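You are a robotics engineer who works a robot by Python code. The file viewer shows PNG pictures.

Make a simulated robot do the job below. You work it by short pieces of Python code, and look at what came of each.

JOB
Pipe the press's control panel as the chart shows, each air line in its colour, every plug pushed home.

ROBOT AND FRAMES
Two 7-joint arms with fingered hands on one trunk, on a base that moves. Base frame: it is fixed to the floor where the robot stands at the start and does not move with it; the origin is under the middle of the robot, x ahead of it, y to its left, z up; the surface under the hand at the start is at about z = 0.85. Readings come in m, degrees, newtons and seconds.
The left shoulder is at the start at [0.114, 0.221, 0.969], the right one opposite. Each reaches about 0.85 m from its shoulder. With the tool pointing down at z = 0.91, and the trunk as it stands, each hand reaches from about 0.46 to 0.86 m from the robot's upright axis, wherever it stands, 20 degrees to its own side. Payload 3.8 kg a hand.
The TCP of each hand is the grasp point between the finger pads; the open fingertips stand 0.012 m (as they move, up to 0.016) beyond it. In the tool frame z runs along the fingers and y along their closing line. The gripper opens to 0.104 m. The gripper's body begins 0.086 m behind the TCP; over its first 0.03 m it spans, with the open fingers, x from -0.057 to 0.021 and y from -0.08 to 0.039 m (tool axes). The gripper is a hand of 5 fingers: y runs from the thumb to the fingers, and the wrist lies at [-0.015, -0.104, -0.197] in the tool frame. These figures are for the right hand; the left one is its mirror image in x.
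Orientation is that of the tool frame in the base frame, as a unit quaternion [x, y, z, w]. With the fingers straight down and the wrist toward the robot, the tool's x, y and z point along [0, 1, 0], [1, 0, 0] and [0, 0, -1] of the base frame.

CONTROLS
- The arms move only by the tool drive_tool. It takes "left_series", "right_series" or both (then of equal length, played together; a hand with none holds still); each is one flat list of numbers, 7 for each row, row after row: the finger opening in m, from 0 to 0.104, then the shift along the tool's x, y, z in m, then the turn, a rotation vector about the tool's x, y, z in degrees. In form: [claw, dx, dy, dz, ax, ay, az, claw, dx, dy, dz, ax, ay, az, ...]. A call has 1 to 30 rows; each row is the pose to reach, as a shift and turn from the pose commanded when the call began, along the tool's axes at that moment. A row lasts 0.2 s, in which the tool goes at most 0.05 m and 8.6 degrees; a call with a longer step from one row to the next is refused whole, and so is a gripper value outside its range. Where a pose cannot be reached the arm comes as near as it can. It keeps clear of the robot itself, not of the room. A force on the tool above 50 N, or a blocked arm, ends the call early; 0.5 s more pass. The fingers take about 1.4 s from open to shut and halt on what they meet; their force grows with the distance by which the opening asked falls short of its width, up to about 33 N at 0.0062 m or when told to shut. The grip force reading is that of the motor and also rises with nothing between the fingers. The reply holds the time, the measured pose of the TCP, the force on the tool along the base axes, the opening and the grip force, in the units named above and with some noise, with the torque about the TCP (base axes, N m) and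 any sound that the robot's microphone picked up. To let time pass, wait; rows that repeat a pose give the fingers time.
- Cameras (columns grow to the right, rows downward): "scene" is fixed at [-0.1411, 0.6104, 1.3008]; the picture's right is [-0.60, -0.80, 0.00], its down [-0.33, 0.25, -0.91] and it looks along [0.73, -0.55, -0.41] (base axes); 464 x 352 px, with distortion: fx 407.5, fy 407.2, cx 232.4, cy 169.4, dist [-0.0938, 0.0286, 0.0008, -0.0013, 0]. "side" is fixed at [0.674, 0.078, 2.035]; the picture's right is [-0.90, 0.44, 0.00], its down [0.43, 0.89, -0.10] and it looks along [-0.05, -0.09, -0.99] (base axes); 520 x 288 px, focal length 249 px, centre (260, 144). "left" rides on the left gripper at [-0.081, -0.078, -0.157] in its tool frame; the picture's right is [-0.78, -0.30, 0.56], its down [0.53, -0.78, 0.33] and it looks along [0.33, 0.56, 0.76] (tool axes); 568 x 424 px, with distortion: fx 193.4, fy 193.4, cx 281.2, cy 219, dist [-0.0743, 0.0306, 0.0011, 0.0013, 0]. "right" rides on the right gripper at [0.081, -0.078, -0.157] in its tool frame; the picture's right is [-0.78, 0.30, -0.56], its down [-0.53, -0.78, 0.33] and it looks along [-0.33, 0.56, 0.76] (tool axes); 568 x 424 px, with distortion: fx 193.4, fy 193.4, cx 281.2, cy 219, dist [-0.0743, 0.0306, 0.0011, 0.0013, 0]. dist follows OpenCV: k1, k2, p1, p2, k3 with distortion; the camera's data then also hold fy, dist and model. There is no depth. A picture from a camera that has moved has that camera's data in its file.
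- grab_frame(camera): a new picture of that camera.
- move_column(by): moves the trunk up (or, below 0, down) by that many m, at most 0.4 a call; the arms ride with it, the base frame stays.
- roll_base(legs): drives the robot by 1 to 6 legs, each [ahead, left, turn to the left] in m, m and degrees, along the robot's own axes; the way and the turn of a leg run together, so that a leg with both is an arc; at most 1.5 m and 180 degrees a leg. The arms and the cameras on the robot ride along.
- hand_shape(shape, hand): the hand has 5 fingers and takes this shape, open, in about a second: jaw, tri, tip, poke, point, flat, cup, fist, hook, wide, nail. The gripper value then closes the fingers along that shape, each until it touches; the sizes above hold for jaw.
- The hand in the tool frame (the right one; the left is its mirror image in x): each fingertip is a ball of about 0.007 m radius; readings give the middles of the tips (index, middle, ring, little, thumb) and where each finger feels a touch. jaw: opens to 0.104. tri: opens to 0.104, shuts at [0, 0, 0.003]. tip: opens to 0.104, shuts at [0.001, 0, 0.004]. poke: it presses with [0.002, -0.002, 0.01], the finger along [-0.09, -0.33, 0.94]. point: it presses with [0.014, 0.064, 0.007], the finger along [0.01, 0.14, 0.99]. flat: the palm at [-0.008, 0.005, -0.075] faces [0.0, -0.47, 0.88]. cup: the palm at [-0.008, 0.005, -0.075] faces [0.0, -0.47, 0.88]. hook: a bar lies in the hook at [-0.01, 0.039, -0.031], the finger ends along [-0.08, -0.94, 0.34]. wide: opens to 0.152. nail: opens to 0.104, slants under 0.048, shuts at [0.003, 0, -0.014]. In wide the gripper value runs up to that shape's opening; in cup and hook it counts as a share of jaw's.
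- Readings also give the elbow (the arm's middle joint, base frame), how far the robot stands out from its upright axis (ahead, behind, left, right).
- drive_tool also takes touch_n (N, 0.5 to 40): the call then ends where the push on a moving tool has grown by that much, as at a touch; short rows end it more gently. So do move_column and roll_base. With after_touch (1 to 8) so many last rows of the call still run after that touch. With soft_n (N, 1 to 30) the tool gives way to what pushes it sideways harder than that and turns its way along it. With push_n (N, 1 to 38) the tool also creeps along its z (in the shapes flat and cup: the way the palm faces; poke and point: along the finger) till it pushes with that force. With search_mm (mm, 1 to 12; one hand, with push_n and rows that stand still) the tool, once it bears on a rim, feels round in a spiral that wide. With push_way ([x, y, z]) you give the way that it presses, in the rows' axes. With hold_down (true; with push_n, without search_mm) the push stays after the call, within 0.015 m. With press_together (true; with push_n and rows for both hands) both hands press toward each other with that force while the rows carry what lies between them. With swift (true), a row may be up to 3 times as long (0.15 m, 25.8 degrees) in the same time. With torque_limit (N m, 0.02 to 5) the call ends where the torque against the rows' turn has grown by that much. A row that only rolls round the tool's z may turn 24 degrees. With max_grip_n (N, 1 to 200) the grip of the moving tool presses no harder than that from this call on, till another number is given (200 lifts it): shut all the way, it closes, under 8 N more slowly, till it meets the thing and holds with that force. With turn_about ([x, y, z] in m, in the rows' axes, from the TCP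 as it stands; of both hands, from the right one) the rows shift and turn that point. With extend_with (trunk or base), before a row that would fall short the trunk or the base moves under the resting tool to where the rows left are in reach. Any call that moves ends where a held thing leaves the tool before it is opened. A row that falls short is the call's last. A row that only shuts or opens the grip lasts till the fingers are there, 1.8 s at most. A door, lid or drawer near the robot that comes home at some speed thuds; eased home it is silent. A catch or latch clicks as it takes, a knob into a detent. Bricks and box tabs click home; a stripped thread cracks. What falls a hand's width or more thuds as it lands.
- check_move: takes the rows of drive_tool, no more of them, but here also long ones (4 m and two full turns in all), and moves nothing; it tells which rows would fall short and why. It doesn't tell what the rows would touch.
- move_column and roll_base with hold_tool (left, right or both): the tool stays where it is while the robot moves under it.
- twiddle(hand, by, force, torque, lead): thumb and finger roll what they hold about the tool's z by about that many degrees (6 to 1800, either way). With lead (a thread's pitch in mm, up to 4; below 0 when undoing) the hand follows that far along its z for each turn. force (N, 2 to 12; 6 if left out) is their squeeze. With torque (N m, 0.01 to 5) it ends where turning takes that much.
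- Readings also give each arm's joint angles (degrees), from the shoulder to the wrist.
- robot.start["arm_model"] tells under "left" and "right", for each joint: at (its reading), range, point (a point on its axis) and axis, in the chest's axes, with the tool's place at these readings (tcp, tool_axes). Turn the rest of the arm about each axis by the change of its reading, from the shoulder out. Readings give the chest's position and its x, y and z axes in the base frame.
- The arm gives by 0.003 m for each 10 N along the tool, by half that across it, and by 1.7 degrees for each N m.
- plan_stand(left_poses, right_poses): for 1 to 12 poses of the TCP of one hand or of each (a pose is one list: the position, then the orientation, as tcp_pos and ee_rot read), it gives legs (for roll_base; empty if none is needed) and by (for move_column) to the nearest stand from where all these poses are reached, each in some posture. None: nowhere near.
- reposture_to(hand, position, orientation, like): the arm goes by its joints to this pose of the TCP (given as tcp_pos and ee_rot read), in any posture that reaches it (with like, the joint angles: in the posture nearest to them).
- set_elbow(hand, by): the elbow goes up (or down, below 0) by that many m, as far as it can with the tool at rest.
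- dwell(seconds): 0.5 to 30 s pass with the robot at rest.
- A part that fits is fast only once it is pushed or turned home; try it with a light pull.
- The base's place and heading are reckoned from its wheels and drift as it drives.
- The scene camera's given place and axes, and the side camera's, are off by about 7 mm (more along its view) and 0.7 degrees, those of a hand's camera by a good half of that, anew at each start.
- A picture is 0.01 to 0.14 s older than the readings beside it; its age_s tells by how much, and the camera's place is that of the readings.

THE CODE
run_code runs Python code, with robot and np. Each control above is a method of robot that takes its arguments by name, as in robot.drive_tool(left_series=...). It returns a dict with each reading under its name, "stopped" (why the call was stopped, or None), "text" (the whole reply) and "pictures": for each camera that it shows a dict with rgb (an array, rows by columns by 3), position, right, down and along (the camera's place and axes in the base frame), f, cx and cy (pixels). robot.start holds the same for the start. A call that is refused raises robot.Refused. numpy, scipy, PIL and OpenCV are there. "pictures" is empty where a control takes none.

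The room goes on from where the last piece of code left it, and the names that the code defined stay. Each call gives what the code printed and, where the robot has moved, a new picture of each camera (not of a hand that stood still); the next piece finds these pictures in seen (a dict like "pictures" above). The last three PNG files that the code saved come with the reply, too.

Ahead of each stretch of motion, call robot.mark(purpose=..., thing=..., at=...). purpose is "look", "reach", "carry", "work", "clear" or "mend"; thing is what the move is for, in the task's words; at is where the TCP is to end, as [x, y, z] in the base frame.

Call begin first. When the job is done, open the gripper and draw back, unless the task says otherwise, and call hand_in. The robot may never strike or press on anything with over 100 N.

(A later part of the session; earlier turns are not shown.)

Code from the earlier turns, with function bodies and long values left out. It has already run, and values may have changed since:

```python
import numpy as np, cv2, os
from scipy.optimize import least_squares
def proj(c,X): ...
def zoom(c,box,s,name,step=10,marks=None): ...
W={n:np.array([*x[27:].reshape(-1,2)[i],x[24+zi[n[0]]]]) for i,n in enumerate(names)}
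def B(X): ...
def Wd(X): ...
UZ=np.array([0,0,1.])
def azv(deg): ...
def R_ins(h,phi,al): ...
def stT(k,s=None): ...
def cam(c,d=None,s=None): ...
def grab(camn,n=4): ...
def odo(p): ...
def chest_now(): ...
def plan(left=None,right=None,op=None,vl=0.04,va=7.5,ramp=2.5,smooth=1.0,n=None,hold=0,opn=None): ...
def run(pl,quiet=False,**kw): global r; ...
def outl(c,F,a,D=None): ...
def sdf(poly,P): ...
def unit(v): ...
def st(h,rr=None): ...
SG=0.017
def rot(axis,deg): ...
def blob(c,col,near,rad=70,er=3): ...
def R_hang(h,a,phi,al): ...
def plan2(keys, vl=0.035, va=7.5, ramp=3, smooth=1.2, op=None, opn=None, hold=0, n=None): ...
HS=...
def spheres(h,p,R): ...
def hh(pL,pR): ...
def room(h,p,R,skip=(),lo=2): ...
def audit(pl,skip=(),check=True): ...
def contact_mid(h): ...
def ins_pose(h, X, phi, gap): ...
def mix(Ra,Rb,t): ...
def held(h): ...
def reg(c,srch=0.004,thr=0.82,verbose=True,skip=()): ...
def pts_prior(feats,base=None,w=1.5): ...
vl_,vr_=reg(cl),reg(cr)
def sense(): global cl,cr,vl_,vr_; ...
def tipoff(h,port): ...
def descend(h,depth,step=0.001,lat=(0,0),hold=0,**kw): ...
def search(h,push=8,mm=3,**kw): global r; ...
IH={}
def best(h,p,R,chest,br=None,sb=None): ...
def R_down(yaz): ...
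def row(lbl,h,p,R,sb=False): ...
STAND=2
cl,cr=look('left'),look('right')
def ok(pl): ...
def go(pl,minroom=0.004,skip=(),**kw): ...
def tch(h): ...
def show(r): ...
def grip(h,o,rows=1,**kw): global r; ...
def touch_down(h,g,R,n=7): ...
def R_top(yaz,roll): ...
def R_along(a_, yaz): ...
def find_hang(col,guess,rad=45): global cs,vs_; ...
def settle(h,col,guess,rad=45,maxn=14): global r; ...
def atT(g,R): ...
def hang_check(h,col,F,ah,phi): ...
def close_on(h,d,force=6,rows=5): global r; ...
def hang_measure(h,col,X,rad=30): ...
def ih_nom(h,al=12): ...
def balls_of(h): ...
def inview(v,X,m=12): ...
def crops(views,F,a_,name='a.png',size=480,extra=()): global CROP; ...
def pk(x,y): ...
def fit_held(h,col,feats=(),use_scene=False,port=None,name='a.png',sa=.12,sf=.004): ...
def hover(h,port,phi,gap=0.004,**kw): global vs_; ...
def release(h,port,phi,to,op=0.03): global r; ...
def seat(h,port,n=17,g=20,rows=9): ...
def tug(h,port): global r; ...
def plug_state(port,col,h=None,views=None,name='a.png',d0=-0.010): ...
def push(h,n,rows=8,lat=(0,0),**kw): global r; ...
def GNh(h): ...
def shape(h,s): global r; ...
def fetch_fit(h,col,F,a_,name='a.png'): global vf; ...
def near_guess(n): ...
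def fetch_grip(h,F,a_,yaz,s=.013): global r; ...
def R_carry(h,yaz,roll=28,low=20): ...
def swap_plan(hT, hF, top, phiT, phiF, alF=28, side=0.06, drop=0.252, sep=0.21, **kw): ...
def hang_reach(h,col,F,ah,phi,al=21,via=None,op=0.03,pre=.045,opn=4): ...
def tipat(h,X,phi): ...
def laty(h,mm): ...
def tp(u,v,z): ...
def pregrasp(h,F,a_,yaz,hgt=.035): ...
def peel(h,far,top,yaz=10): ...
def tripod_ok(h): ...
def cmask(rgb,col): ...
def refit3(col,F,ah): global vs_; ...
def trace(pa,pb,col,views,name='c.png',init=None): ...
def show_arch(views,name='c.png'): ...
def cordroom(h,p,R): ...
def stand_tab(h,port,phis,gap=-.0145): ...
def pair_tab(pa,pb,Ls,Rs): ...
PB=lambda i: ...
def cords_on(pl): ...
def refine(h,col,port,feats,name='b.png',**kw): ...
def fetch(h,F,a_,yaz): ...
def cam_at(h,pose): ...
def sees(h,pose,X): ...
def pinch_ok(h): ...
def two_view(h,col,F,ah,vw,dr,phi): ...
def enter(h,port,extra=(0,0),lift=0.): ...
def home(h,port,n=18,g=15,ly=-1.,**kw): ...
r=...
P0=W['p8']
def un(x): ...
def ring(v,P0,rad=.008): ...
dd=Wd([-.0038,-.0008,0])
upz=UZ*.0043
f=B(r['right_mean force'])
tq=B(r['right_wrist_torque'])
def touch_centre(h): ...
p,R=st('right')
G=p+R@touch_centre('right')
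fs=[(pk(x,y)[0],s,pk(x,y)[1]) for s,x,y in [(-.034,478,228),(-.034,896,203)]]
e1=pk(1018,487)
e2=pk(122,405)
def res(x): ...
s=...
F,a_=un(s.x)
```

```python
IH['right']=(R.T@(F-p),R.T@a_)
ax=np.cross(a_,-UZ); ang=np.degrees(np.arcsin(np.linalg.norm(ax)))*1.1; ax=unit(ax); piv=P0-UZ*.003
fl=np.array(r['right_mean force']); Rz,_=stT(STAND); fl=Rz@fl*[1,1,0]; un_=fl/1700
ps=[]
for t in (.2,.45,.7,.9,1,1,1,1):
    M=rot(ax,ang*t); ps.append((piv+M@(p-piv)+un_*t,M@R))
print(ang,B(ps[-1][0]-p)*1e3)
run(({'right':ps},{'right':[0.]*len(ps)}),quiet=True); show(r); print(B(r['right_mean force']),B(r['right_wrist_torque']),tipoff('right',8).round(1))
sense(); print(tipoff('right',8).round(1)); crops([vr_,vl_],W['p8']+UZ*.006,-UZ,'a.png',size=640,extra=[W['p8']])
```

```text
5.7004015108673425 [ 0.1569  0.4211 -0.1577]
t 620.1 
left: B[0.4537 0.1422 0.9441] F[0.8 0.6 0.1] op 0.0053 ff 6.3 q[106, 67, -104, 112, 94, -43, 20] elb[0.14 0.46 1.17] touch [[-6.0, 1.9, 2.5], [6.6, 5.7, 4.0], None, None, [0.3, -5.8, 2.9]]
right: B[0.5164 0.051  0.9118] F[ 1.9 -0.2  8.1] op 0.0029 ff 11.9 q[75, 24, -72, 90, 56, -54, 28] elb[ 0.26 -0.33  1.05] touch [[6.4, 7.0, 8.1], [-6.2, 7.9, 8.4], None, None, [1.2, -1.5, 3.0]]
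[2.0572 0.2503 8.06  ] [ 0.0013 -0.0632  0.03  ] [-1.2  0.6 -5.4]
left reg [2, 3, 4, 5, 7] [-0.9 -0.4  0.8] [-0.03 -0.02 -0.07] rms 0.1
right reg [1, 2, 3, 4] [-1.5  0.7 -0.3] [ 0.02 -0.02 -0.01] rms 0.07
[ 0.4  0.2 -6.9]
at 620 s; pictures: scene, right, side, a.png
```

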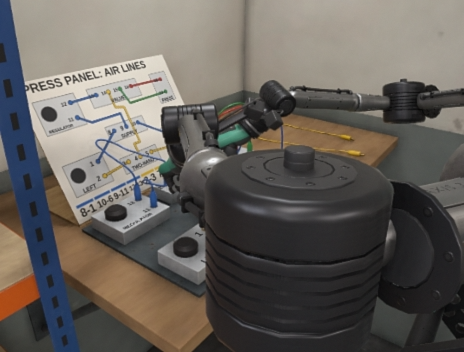

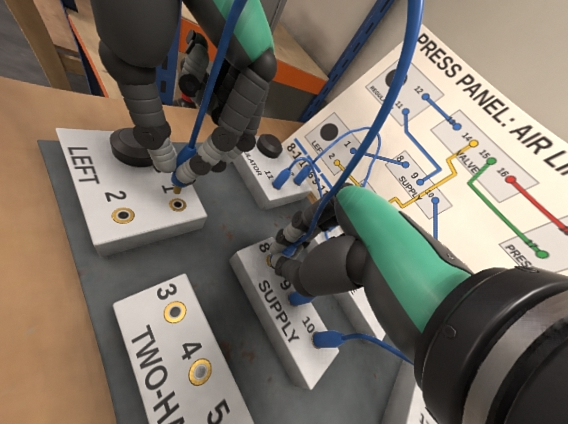

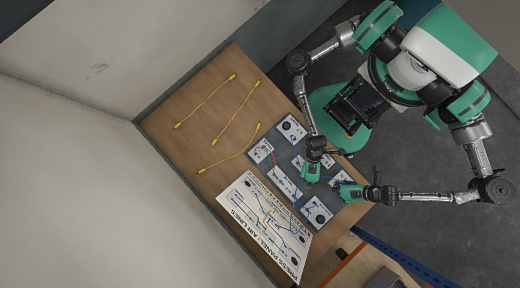

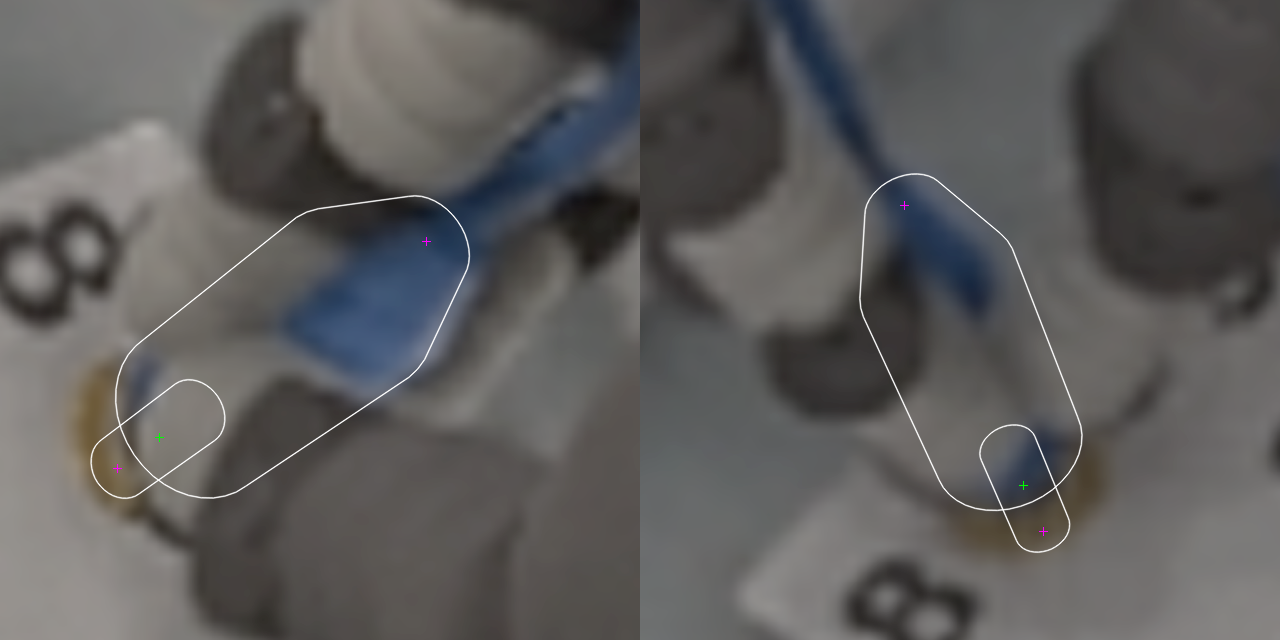

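```python
robot.mark(purpose='work',thing='plug into port 8',at=odo(st('right')[0]-UZ*.008))
push('right',19,8,lat=(.3,0),max_grip_n=15); print('depth',tipoff('right',8).round(1)); print(np.array(r['right_fingertips'])[[0,1,4]]*1e3)
if 'snap' in r['text']: done=tug('right',8); print(done)
else: sense(); print(tipoff('right',8).round(1)); crops([vr_,vl_],W['p8']+UZ*.006,-UZ,'a.png',size=640,extra=[W['p8']])
```

```text
t 622.0 
left: B[0.4517 0.1408 0.9445] F[-0.7  1.1 -0.4] op 0.0053 ff 6.4 q[106, 67, -104, 112, 94, -43, 20] elb[0.14 0.46 1.17] touch [[-6.2, 2.4, 2.5], [5.5, 4.4, 4.2], None, None, [0.3, -6.2, 2.8]]
right: B[0.5179 0.0488 0.9039] F[-0.3 -4.1 17.1] op 0.0026 ff 15.2 q[75, 24, -72, 90, 55, -54, 28] elb[ 0.26 -0.33  1.05] touch [[7.1, 4.4, 4.1], [-7.0, 8.0, 6.6], None, None, [1.7, -0.1, 1.6]]
depth [  0.5  -1.6 -13.3]
[[  9.1   0.7   2.8]
 [-11.3   9.4   4.2]
 [  2.8  -6.    0.9]]
left reg [2, 3, 4, 5, 7] [ 0.2 -0.7  0.6] [-0.01 -0.02 -0.04] rms 0.06
right reg [1, 2, 3, 4] [-1.4  0.2 -0.5] [ 0.02 -0.02 -0.01] rms 0.07
[  0.3  -0.4 -11.1]
at 622 s; pictures: scene, right, side, a.png
```

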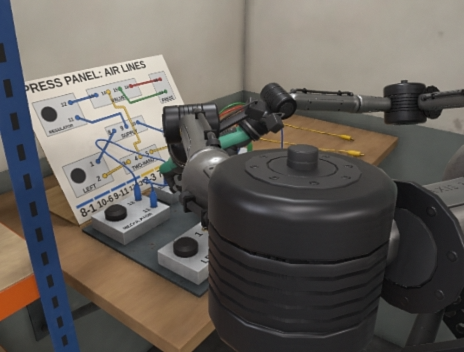

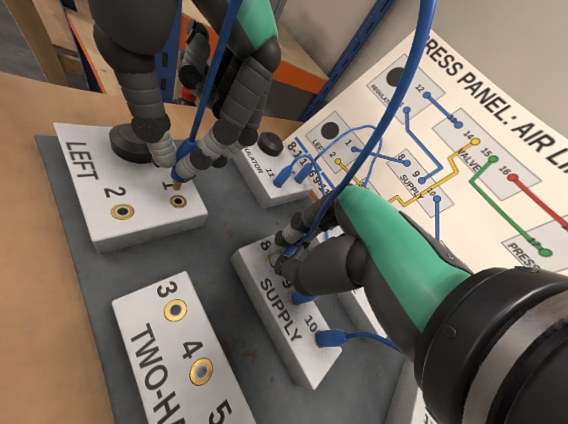

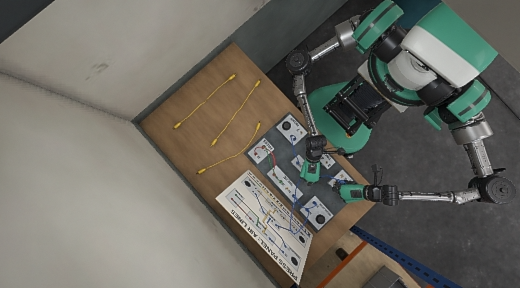

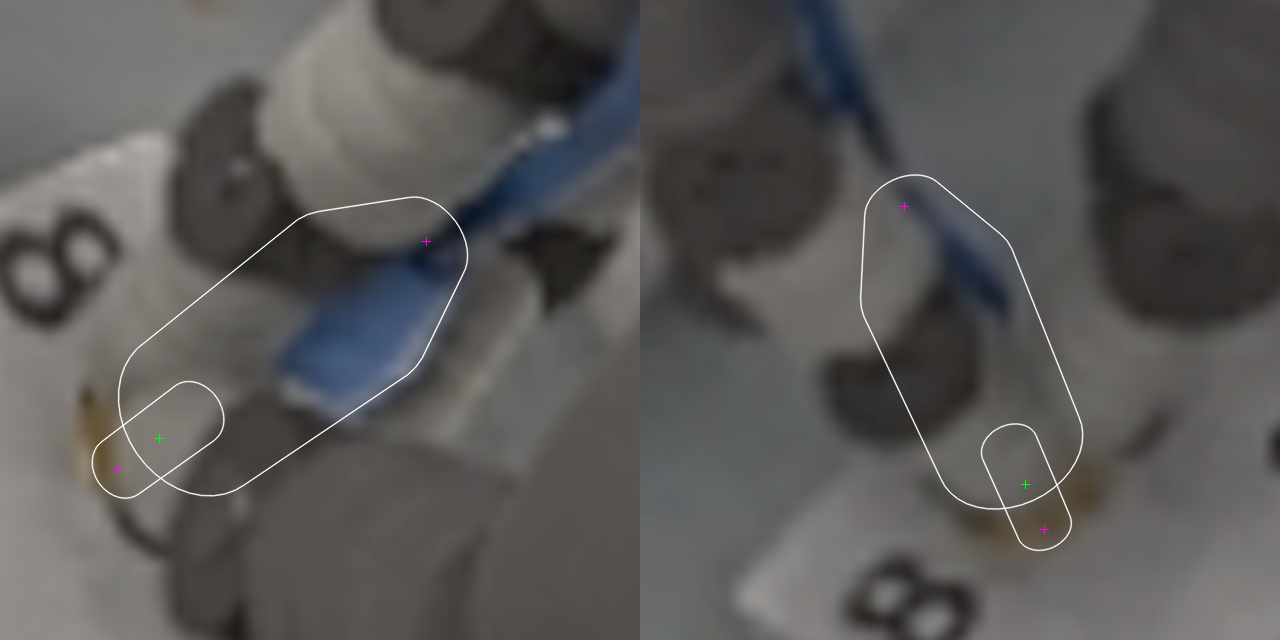

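```python
push('right',22,8,lat=(0,-2),max_grip_n=16); print('depth',tipoff('right',8).round(1)); print(np.array(r['right_fingertips'])[[0,1,4]]*1e3)
if 'snap' in r['text']: done=tug('right',8); print(done)
else: sense(); print(tipoff('right',8).round(1)); crops([vr_,vl_],W['p8']+UZ*.004,-UZ,'a.png',size=640,extra=[W['p8']])
```

```text
t 624.1 
left: B[0.4519 0.1419 0.9453] F[0.5 0.4 0.6] op 0.0034 ff 5.9 q[106, 67, -104, 112, 94, -43, 20] elb[0.14 0.46 1.17] touch [[-6.0, 2.2, 2.6], [5.0, 5.0, 6.3], None, None, [1.0, -7.7, 2.6]]
right: B[0.5177 0.0486 0.9018] F[-1.4 -2.3 21.4] op 0.0026 ff 15.8 q[74, 24, -72, 90, 55, -53, 28] elb[ 0.26 -0.33  1.05] touch [[7.4, 4.2, 4.6], [-6.7, 6.8, 8.3], None, None, [1.9, -0.9, 2.1]]
EXTRA ['heard: snap']
depth [  0.4  -1.7 -15.4]
[[  9.1   0.7   2.8]
 [-11.3   9.4   4.2]
 [  4.4  -5.1   0.8]]
tug [-1.  -0.7 -3.9] [ -0.9  -2.4 -13.6] 0.0019 []
True
at 626 s; pictures: scene, right, side
```

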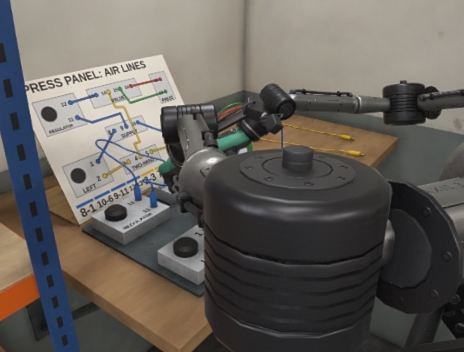

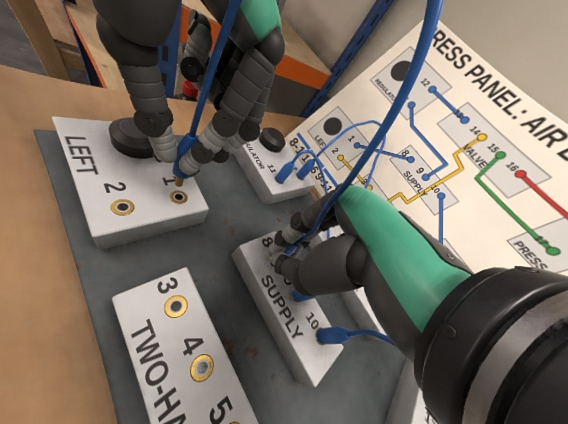

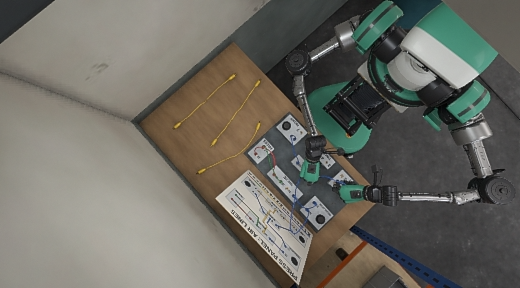

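```python
sense(); vlow=vr_; pl0=st('left')[0]
to=(Wd([.425,.005,.98]),R_ins('right',-72,15))
w=release('right',8,-52,to); p,R=st('right')
w=[(p+UZ*.015+azv(-52)*.003,R),(p+UZ*.05+azv(-80)*.012,R),(Wd([.485,.012,.99]),mix(R,to[1],.5)),to]
pl=plan(right=w,vl=.022,smooth=.7,hold=1); cords_on(pl); print(sees('right',to,W['p1']))
go(pl,skip=(8,),minroom=0)
sense(); vs_=cam(grab('scene',4)); plug_state(8,'B',d0=-.014,name='b.png',views=[vl_])
vlow=dict(vlow); vlow['position']=vlow['position']+st('left')[0]-pl0; vs_=vlow
fit_held('left','B',port=1,sa=.05,sf=.002); print(touch_centre('left')*1e3)
```

```text
left reg [2, 3, 4, 5, 7] [-0.6 -0.4  0.7] [-0.02 -0.02 -0.03] rms 0.1
right reg [1, 2, 3, 4] [-1.9  0.4  0.2] [ 0.01 -0.02 -0.  ] rms 0.07
released 0.0299 None
right cords [-2, 0, 23, 41, 42, 50]
(array([205., 198.]), 'el 57 az -134 dist 0.31')
right room {'blocks': 17, 'plugs': 14}
t 630.7 
left: B[0.4542 0.1422 0.9438] F[ 0.3 -0.4 -0.2] op 0.0038 ff 6.9 q[106, 67, -104, 112, 94, -43, 20] elb[0.14 0.46 1.16] touch [[-6.3, 3.2, 4.0], [4.3, 6.3, 4.3], None, None, [0.0, -5.5, 3.0]]
right: B[0.4258 0.0059 0.9789] F[ 0.5 -0.3 -0.1] op 0.0299 ff 0.0 q[77, 35, -65, 116, 55, -76, 62] elb[ 0.25 -0.39  1.07]
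right miss [ 0.8  0.9 -1.1] 0.2
left reg [2, 3, 4, 5] [-0.6 -0.2  0.9] [-0.    0.   -0.02] rms 0.06
right reg [1, 2, 3, 4, 7] [-0.9 -1.  -0.2] [ 0.01 -0.04 -0.07] rms 0.12
port 8 face over ring 0.7 mm lean [ 2.1 -1.5]
left grip pt [-0.1  1.5  3.3] dir in tool [ 0.215 -0.018  0.977] world [-0.026 -0.046 -0.999] tip-port [-2.1 -3.3 23.2] []
[0.0315 1.1709 3.7667]
at 631 s; pictures: scene, right, side, b.png, a.png
```

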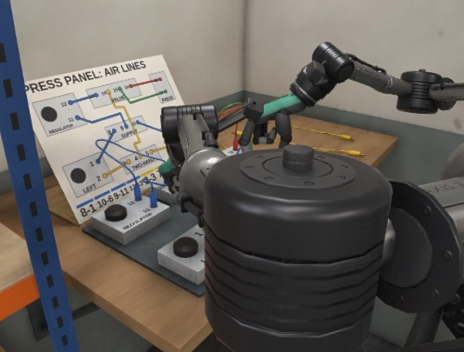

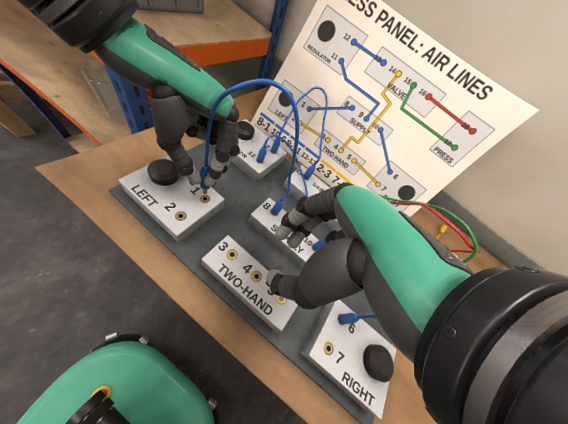

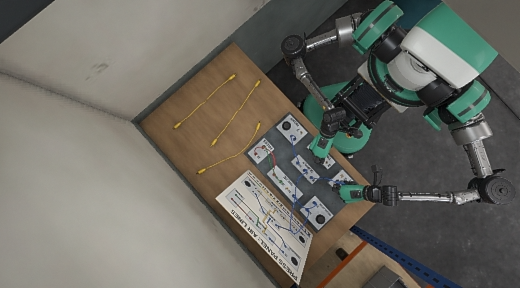

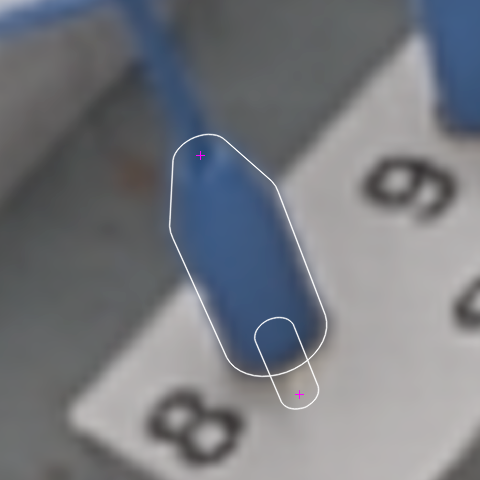

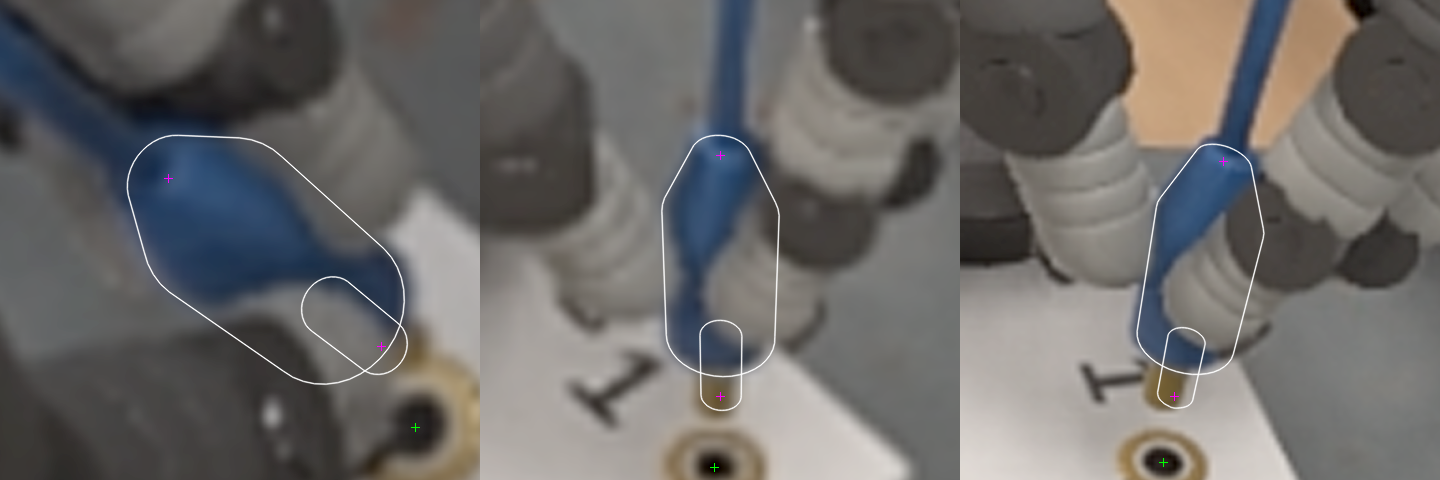

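```python
def feat_fit(h,port,feats,name='b.png',extra_view=True):
    F0,a0=held(h); own=vl_ if h=='left' else vr_; oth=vr_ if h=='left' else vl_
    vs=[own]+([oth] if inview(oth,F0) else [])+[vs_]; crops(vs,F0,a0,name)
    fs=[(pk(x,y)[0],s,pk(x,y)[1]) for s,x,y in feats]; p,R=st(h); G=p+R@touch_centre(h) if tripod_ok(h) else F0-a0*SG
    e1=unit(np.cross(a0,[1,0,0])); e2=np.cross(a0,e1)
    def un(x): a_=unit(a0+e1*x[3]+e2*x[4]); return F0-a0*SG+x[:3]*1e-3+a_*SG,a_
    def res(x):
        F,a_=un(x); q=G-F
        return np.r_[np.concatenate([(proj(c,F+a_*s)[0]-uv)/.35 for c,s,uv in fs]),(q-a_*(q@a_))/.0012,x[:3]/4,x[3:]/.15]
    s=least_squares(res,np.zeros(5),x_scale=[1,1,1,.03,.03],jac=lambda x:np.array([(res(x+d)-res(x-d))/(2*d.sum()) for d in np.diag([.1,.1,.1,.003,.003])]).T)
    F,a_=un(s.x); IH[h]=(R.T@(F-p),R.T@a_); cov=np.linalg.inv(s.jac.T@s.jac)
    print(h,'grip pt',(R.T@(F-a_*SG-p)*1e3).round(1),'dir',(R.T@a_).round(3),'world',B(a_).round(3),'tip-port',tipoff(h,port).round(1),'sd',np.sqrt(np.diag(cov)).round(3),[(proj(c,F+a_*s_)[0]-uv).round(1).tolist() for c,s_,uv in fs])
    crops(vs,F,a_,name,extra=[W['p%d'%port]])
feat_fit('left',1,[(-.034,147,166),(-.034,729,147),(-.034,1231,148),(.0135,716,399),(.0135,1163,392),(.0135,400,336)])
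hover('left',1,62)
crops([vl_,vr_],*held('left'),'a.png',extra=[W['p1']])
```

```text
left grip pt [-1.3  1.4  1.1] dir [ 0.165 -0.06   0.984] world [-0.087 -0.07  -0.994] tip-port [-4.4 -4.5 25.8] sd [0.154 0.243 0.316 0.007 0.006] [[0.3, -0.3], [-0.4, -0.7], [0.1, -0.1], [-0.2, 0.1], [0.4, 0.5], [-0.2, 0.7]]
t 632.0 
left: B[0.456  0.1448 0.9225] F[0.6 0.5 0.6] op 0.0034 ff 6.6 q[105, 67, -106, 115, 80, -40, 28] elb[0.14 0.46 1.16] touch [[-7.9, 2.0, 3.9], [5.5, 3.5, 4.2], None, None, [-0.6, -7.1, 3.2]]
right: B[0.4247 0.0049 0.9801] F[-0.  -0.4  0.4] op 0.0299 ff 0.1 q[77, 35, -66, 116, 55, -76, 62] elb[ 0.25 -0.39  1.07]
left reg [2, 3, 4, 5, 7] [ 1.  -1.4 -0.1] [-0.03 -0.05 -0.02] rms 0.1
right reg [2, 3, 4, 7] [-0.8 -0.8 -0.3] [ 0.   -0.04 -0.1 ] rms 0.11
tip-port [-0.  -0.3  3.1]
at 632 s; pictures: scene, left, side, b.png, a.png
```

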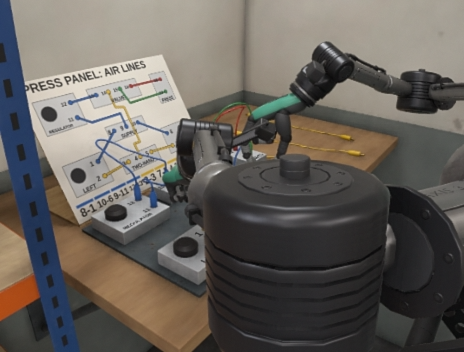

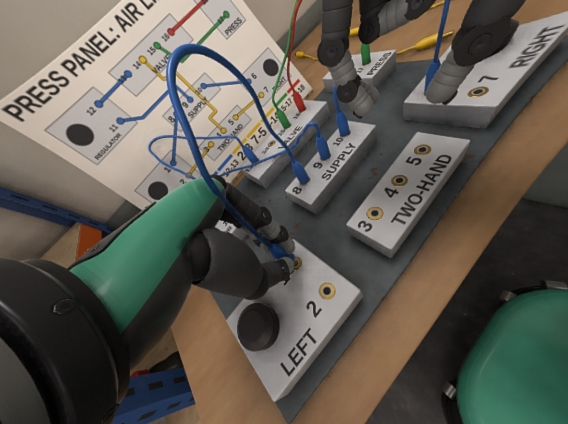

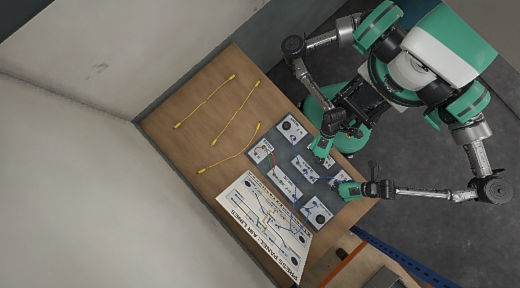

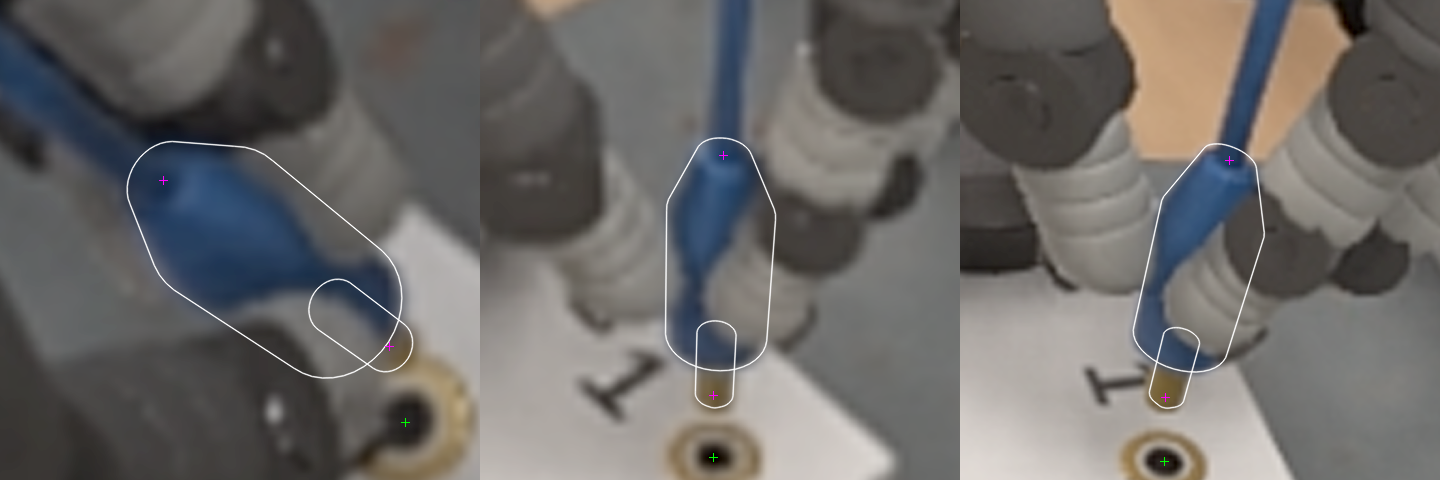

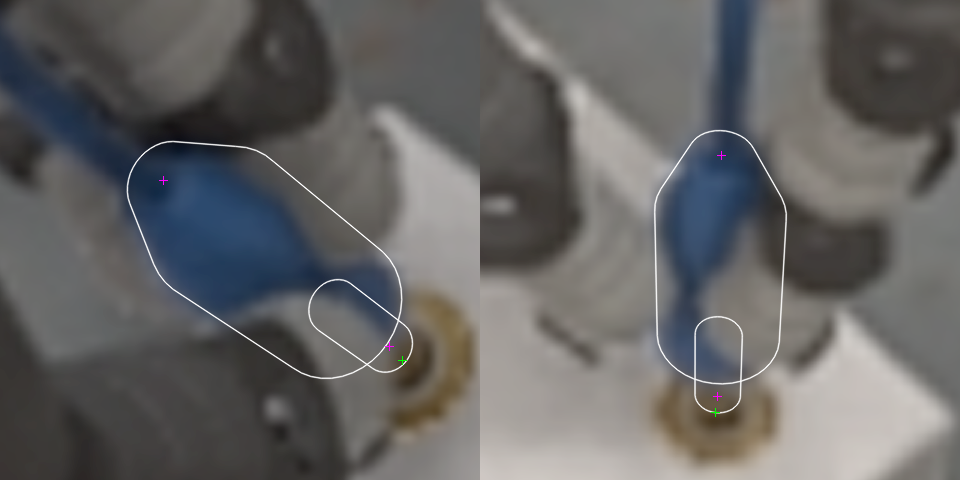

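```python
done=home('left',1,n=19); print(done)
if not done:
    sense(); print(tipoff('left',1).round(1)); crops([vl_,vr_],W['p1']+UZ*.005,-UZ,'a.png',size=640,extra=[W['p1']])
```

```text
entered [ 0.4  1.6 -7. ] [-1.3  1.   5. ]  0.004 [[-7.2, 2.4, 1.9], [5.2, 5.3, 5.6], None, None, [0.0, -5.3, 2.7]]
t 636.5 
left: B[0.4561 0.1451 0.9072] F[-1.2  1.  18.7] op 0.0028 ff 15.1 q[103, 67, -106, 115, 78, -37, 28] elb[0.14 0.46 1.15] touch [[-5.6, 4.3, 4.3], [4.5, 6.9, 7.4], None, None, [0.1, -5.7, 2.9]]
right: B[0.4219 0.0047 0.9801] F[-0.2  0.2 -0.9] op 0.0299 ff 0.2 q[77, 35, -66, 116, 55, -76, 62] elb[ 0.25 -0.39  1.07]
depth [  0.9   0.3 -11.2]
False
left reg [2, 3, 4, 5, 7] [ 0.  -1.2  0.5] [-0.03 -0.05 -0.11] rms 0.08
right reg [2, 3, 4, 7] [-1.  -1.5 -0.3] [-0.01 -0.02 -0.05] rms 0.05
[  0.8   0.2 -10.4]
at 637 s; pictures: scene, left, side, a.png
```

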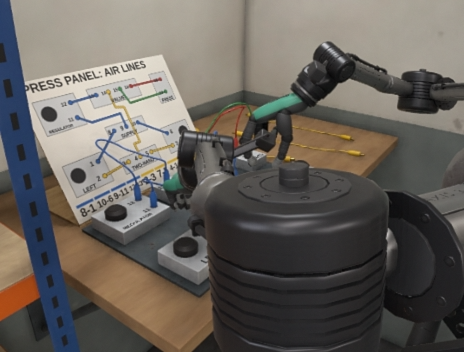

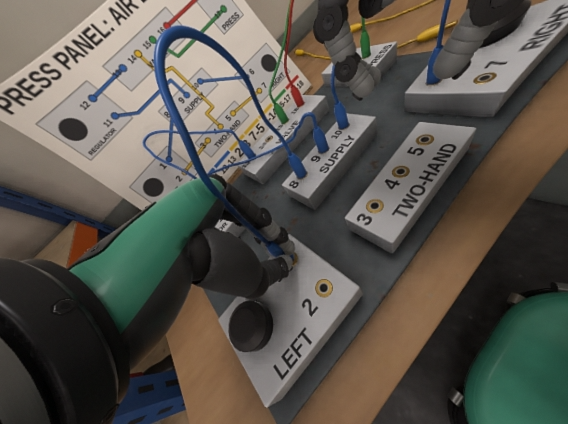

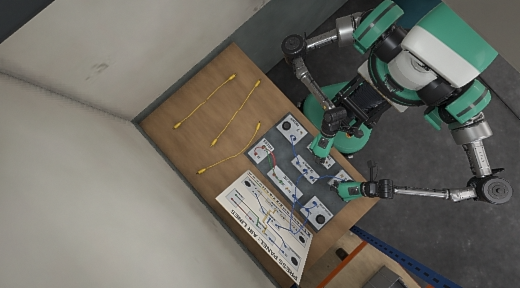

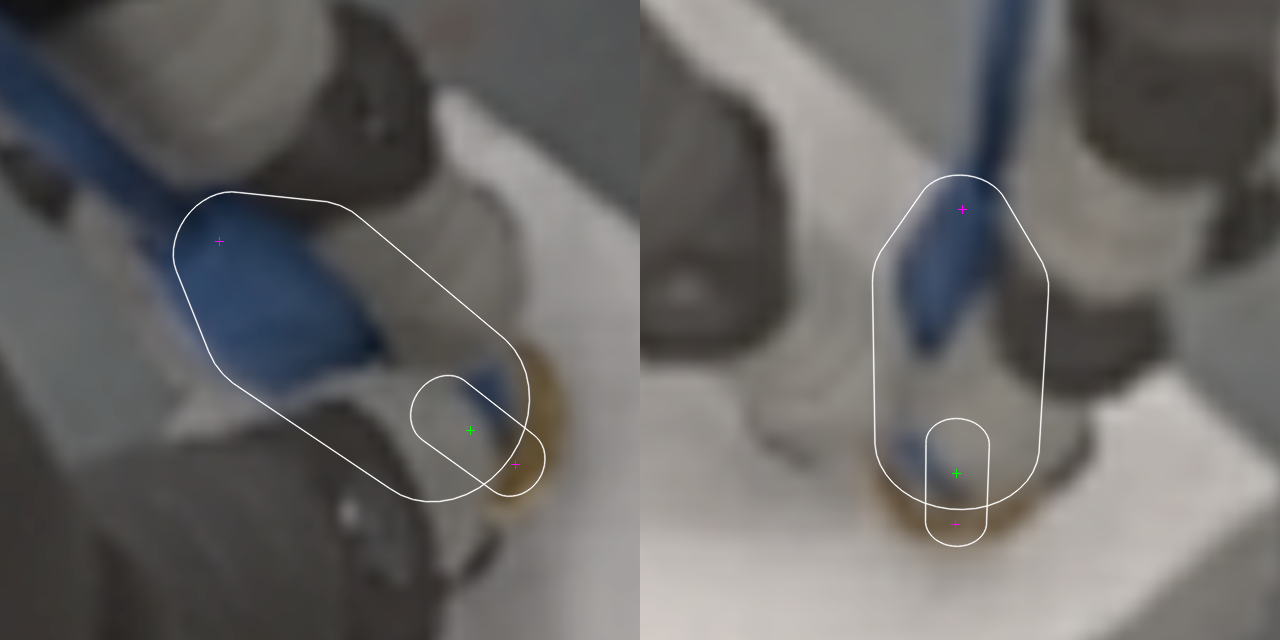

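```python
def stuck_fit(h,port,roots,edges,d0=.005):
    P0=W['p%d'%port]; vs=[vl_,vr_] if h=='left' else [vr_,vl_]; crops(vs,P0+UZ*d0,-UZ,'a.png',size=640)
    fs=[pk(x,y) for x,y in roots]; es=[pk(x,y) for x,y in edges]; p,R=st(h); G=p+R@touch_centre(h)
    def un(x):
        a_=unit(-UZ+Wd([x[0],x[1],0])); return P0+Wd([x[3],x[4],0])*1e-3-a_*x[2]*1e-3,a_
    def res(x):
        F,a_=un(x); q=G-F
        return np.concatenate([proj(c,F-a_*.034)[0]-uv for c,uv in fs]+[sdf(outl(e[0],F,a_)[0],e[1][None])*2 for e in es]+[x[3:]/.4,(q-a_*(q@a_))/.0015])
    s=least_squares(res,[0,0,d0*1e3,0,0.],x_scale=[.05,.05,1,1,1],jac=lambda x:np.array([(res(x+d)-res(x-d))/(2*d.sum()) for d in np.diag([.003,.003,.1,.1,.1])]).T)
    F,a_=un(s.x); IH[h]=(R.T@(F-p),R.T@a_); print('pin dir, face',s.x.round(3),res(s.x).round(1),'in tool',(R.T@(F-a_*SG-p)*1e3).round(1),(R.T@a_).round(2)); crops(vs,F,a_,'b.png',size=640,extra=[P0]); return F,a_
def upright(h,port,k=1.,ease=0.):
    F,a_=held(h); p,R=st(h); P0=W['p%d'%port]
    ax=np.cross(a_,-UZ); ang=np.degrees(np.arcsin(np.linalg.norm(ax)))*k; ax=unit(ax); piv=P0-UZ*.003
    fl=stT(STAND)[0]@np.array(r.get(h+'_mean force',r[h+'_force']))*[1,1,0]; un_=fl/1700+UZ*ease
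    ps=[(piv+rot(ax,ang*t)@(p-piv)+un_*t,rot(ax,ang*t)@R) for t in (.25,.55,.85,1,1)]
    run(({h:ps},{h:[0.]*len(ps)}),quiet=True); print('turned',round(ang,1),B(r[h+'_force']).round(1),tipoff(h,port).round(1),[l for l in r['text'].split('\n') if 'heard' in l])
F,a_=stuck_fit('left',1,[(175,218),(984,190)],[(512,395),(897,445)])
upright('left',1)
if 'snap' not in r['text']: push('left',21,7,max_grip_n=15); print('depth',tipoff('left',1).round(1))
if 'snap' in r['text']: done=tug('left',1); print(done)
```

```text
pin dir, face [-0.058 -0.011  6.98   0.154 -0.047] [ 0.2 -0.2 -0.  -0.8  0.3 -1.4  0.4 -0.1 -0.3  0.7 -0. ] in tool [-1.3  2.8 -1.6] [ 0.12 -0.12  0.98]
turned 3.4 [ 2.1 -0.3 10.9] [ -1.7   0.9 -12.8] ['heard: snap']
tug [ 1.3 -1.7 -4.7] [ -0.8   0.5 -10.7] 0.0015 []
False
at 640 s; pictures: scene, side, a.png, b.png
```

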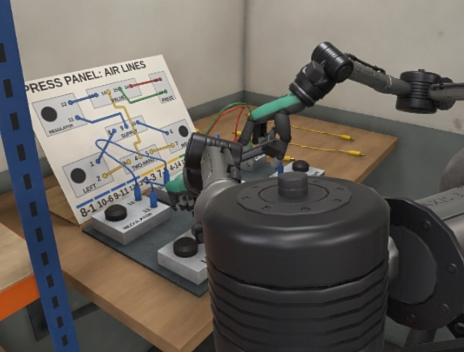

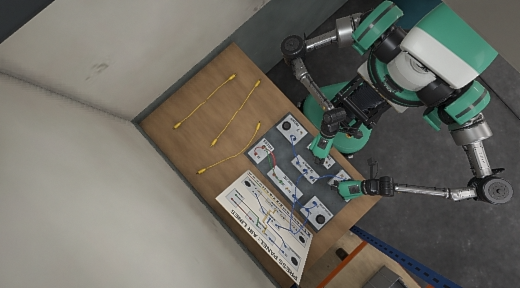

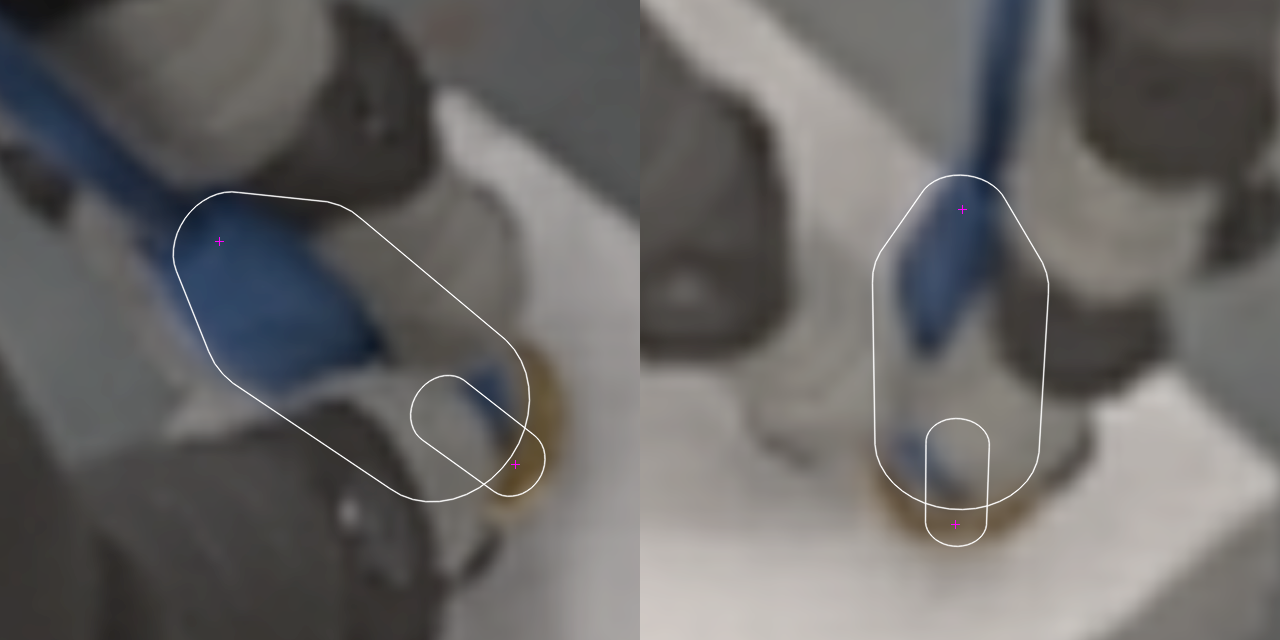

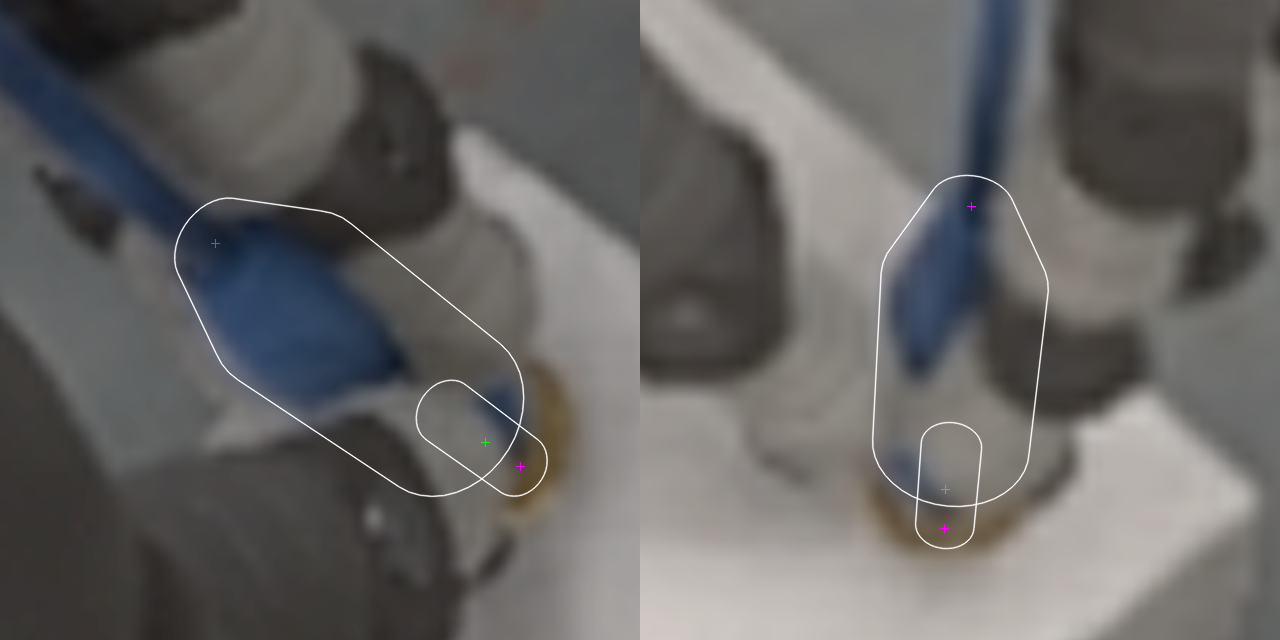

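```python
sense(); print(tipoff('left',1).round(1)); crops([vl_,vr_],W['p1'],-UZ,'a.png',size=640,extra=[W['p1']])
```

```text
left reg [2, 3, 4, 5, 7] [ 0.9 -1.7  0.1] [-0.02 -0.03 -0.03] rms 0.08
right reg [2, 3, 4, 7] [-0.7 -0.8 -1. ] [ 0.   -0.04 -0.12] rms 0.11
[ -1.2   1.1 -10.3]
at 640 s; pictures: a.png
```

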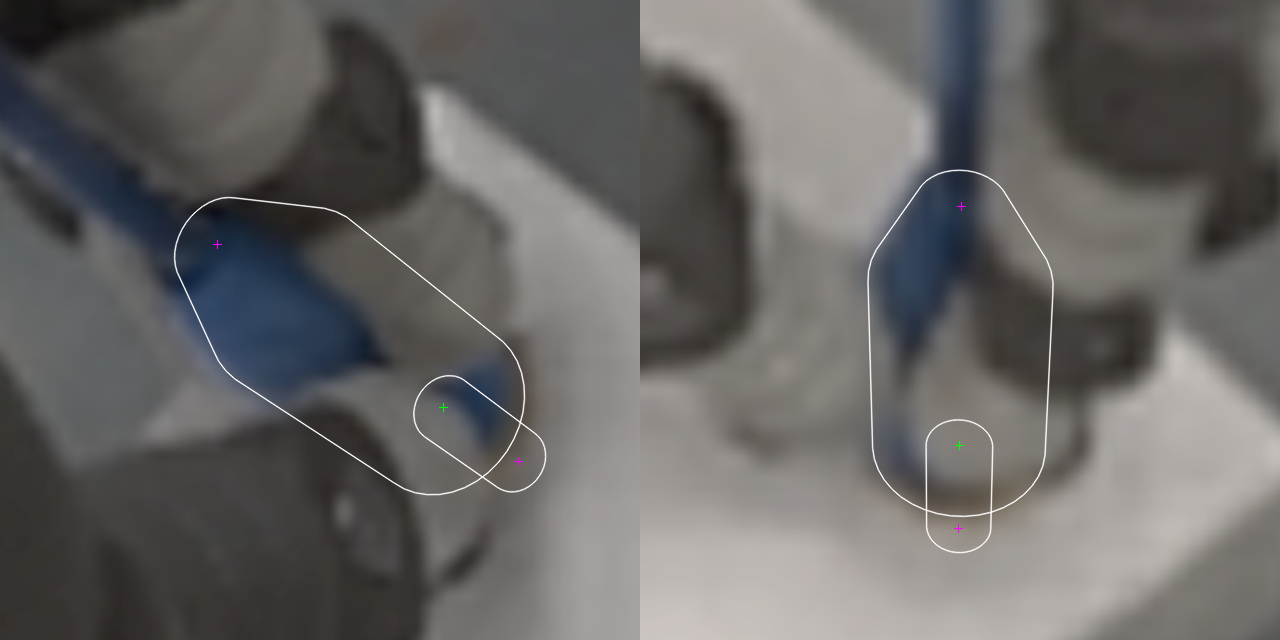

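```python
ch=chest_now(); F,a_=near_guess('Y1n'); print(B(F),B(a_))
def R_pitch(a_,yaz,pit,h='right'):
    R=R_along(a_,yaz); return rot(R[:,1],pit*(1 if h=='right' else -1))@R
for pit in (0,10,15,20,25):
    R=R_pitch(a_,-90,pit); p=F-a_*.013-R@GNh('right'); print(pit,{k:int(v*1e3) for k,v in room('right',p,R).items() if v<.06},'cord',[int(cordroom('right',p+UZ*z,R)*1e3) for z in (0,.03,.06,.1)],best('right',p,R,ch,-1,False)[:2])
for X in ([.42,-.30,1.40],[.44,-.31,1.39],[.40,-.30,1.38]): print(X,best('right',Wd(X),R_carry('right',10),ch,-1,False)[:2])
for X in ([.41,-.11,1.12],[.42,-.245,1.07],[.44,-.255,1.06],[.42,-.15,1.35]): P=(Wd(X),R_ins('left',80,21)); print(X,best('left',*P,ch,-1,False)[:2],int(cordroom('left',*P)*1e3))
for X in ([.41,-.205,1.08],[.43,-.205,1.07]): P=(Wd(X),R_ins('right',-85,25)); print(X,best('right',*P,ch,-1,False)[:2],int(cordroom('right',*P)*1e3))
print(HS.round(3).tolist())
```

```text
[ 0.5073 -0.2963  0.858 ] [-0.9924 -0.1231  0.    ]
0 {'bench': -6, 'blocks': 33, 'knob': 54} cord [-15, 5, 29, 61] (np.float64(20.35745740547536), array([ 106.,   34., -121.,   83.,   73.,  -90.,  134.]))
10 {'bench': -6, 'blocks': 28, 'knob': 44} cord [3, 15, 33, 61] (np.float64(17.42970938360268), array([  97.,   42., -108.,   92.,   57.,  -92.,  141.]))
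15 {'bench': -7, 'blocks': 26, 'knob': 40} cord [11, 21, 37, 62] (np.float64(14.949569641422706), array([  99.,   44., -111.,   95.,   54.,  -90.,  146.]))
20 {'bench': -7, 'blocks': 23, 'knob': 35} cord [20, 28, 42, 64] (np.float64(11.81537943578072), array([ 100.,   45., -113.,   99.,   50.,  -87.,  152.]))
25 {'bench': -7, 'blocks': 22, 'knob': 30} cord [30, 36, 48, 66] (np.float64(8.050991846617523), array([ 100.,   47., -115.,  102.,   46.,  -86.,  157.]))
[0.42, -0.3, 1.4] (np.float64(23.400795640860046), array([147.,  59., -79., 102.,  75., -92.,  26.]))
[0.44, -0.31, 1.39] (np.float64(25.521962847926694), array([143.,  60., -77., 101.,  72., -89.,  25.]))
[0.4, -0.3, 1.38] (np.float64(22.190371282829894), array([146.,  64., -78., 109.,  75., -93.,  29.]))
[0.41, -0.11, 1.12] (np.float64(35.768780858298456), array([109.,  26., -76., 108.,  74., -77.,  82.])) 94
[0.42, -0.245, 1.07] (np.float64(24.80073648520003), array([115.,   2., -91.,  88.,  73., -65.,  90.])) 74
[0.44, -0.255, 1.06] (np.float64(22.147761657790312), array([112.,  -1., -91.,  82.,  72., -64.,  87.])) 68
[0.42, -0.15, 1.35] (np.float64(24.429707874030242), array([141.,   6., -81.,  62., 104., -83.,  62.])) 298
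[0.41, -0.205, 1.08] (np.float64(18.31205413175431), array([ 139.,   79., -114.,  126.,   95.,  -56.,   52.])) 87
[0.43, -0.205, 1.07] (np.float64(21.86987125268111), array([ 145.,   75., -124.,  122.,   97.,  -51.,   50.])) 70
[[0.0, 0.012, 0.003, 0.007], [0.0, -0.012, 0.002, 0.008], [0.002, 0.022, -0.01, 0.008], [0.005, 0.034, -0.03, 0.009], [0.009, 0.03, -0.072, 0.013], [-0.009, 0.034, -0.029, 0.009], [-0.007, 0.008, -0.031, 0.008], [-0.027, 0.031, -0.035, 0.009], [-0.025, 0.004, -0.038, 0.008], [-0.043, 0.024, -0.044, 0.009], [-0.038, 0.002, -0.048, 0.008], [-0.03, 0.028, -0.072, 0.016], [-0.045, 0.018, -0.078, 0.014], [0.0, -0.022, -0.012, 0.011], [0.0, -0.034, -0.035, 0.013], [0.0, -0.035, -0.065, 0.021], [-0.002, -0.005, -0.095, 0.025], [-0.033, -0.005, -0.095, 0.025], [-0.015, -0.04, -0.118, 0.03], [-0.015, -0.068, -0.148, 0.04], [-0.015, -0.104, -0.197, 0.05], [0.081, -0.078, -0.157, 0.008], [0.087, -0.088, -0.171, 0.024], [0.045, -0.085, -0.165, 0.014]]
at 640 s; pictures: none, as the robot has not moved
```

```python
PITCH=0
def R_along(a_,yaz):
    y=unit(np.cross(UZ,a_)); y*=np.sign(y@azv(yaz)); z=unit(-UZ-a_*(-UZ@a_)); R=np.c_[np.cross(y,z),y,z]
    return rot(y,PITCH)@R if PITCH else R
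PITCH=14
F,a_=near_guess('Y1n'); to=pregrasp('right',F,a_,-90,hgt=.06); Rk=to[1]; R0=st('right')[1]
WAIT=(Wd([.41,-.115,1.12]),R_ins('left',80,21))
w=release('left',1,62,WAIT); R1=w[0][1]
wl=w[:2]+[(Wd([.44,.20,1.03]),mix(R1,WAIT[1],.3)),(Wd([.405,.15,1.12]),mix(R1,WAIT[1],.6)),(Wd([.40,.02,1.135]),WAIT[1]),WAIT]
wr=[(Wd([.395,-.03,1.05]),mix(R0,Rk,.08)),(Wd([.39,-.17,1.10]),mix(R0,Rk,.25)),(Wd([.44,-.32,1.05]),mix(R0,Rk,.7)),(Wd([.505,-.31,.97]),mix(R0,Rk,.97)),to]
pl=plan(right=wr,left=wl,vl=.04,smooth=.9,ramp=4,hold=1); audit(pl,skip=(1,)); cords_on(pl)
sense(); plug_state(1,'B',d0=-.014,name='b.png')
```

```text
released 0.0318 None
left {'wall': 431, 'rack': 117, 'bench': 53, 'blocks': 19, 'chart': 212, 'knob': 21, 'plugs': 78}
right {'wall': 308, 'rack': 356, 'bench': 52, 'blocks': 55, 'chart': 204, 'knob': 67, 'plugs': 86}
hands [107, 136, 186, 231, 249, 252, 250, 221, 153, 66, 33, 32]
left [26, 27, 23, 21, 22, 27, 35, 36]
right [25, 16, 12, 13, 18, 23, 24, 25]
rows 23 ['every row is in reach']
left cords [89, 93, 121, 165, 206, 218, 208, 171, 134, 104, 94, 94]
right cords [51, 63, 73, 84, 96, 113, 137, 144, 119, 72, 38, 36]
left reg [2, 3, 4, 5, 7] [-0.  -1.4  0.2] [-0.05 -0.05 -0.08] rms 0.1
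right reg [2, 3, 4, 7] [-1.4  0.3  0.7] [ 0.01 -0.04 -0.07] rms 0.09
port 1 face over ring 1.4 mm lean [ 1.4 -0.1]
at 642 s; pictures: scene, left, side, b.png
```

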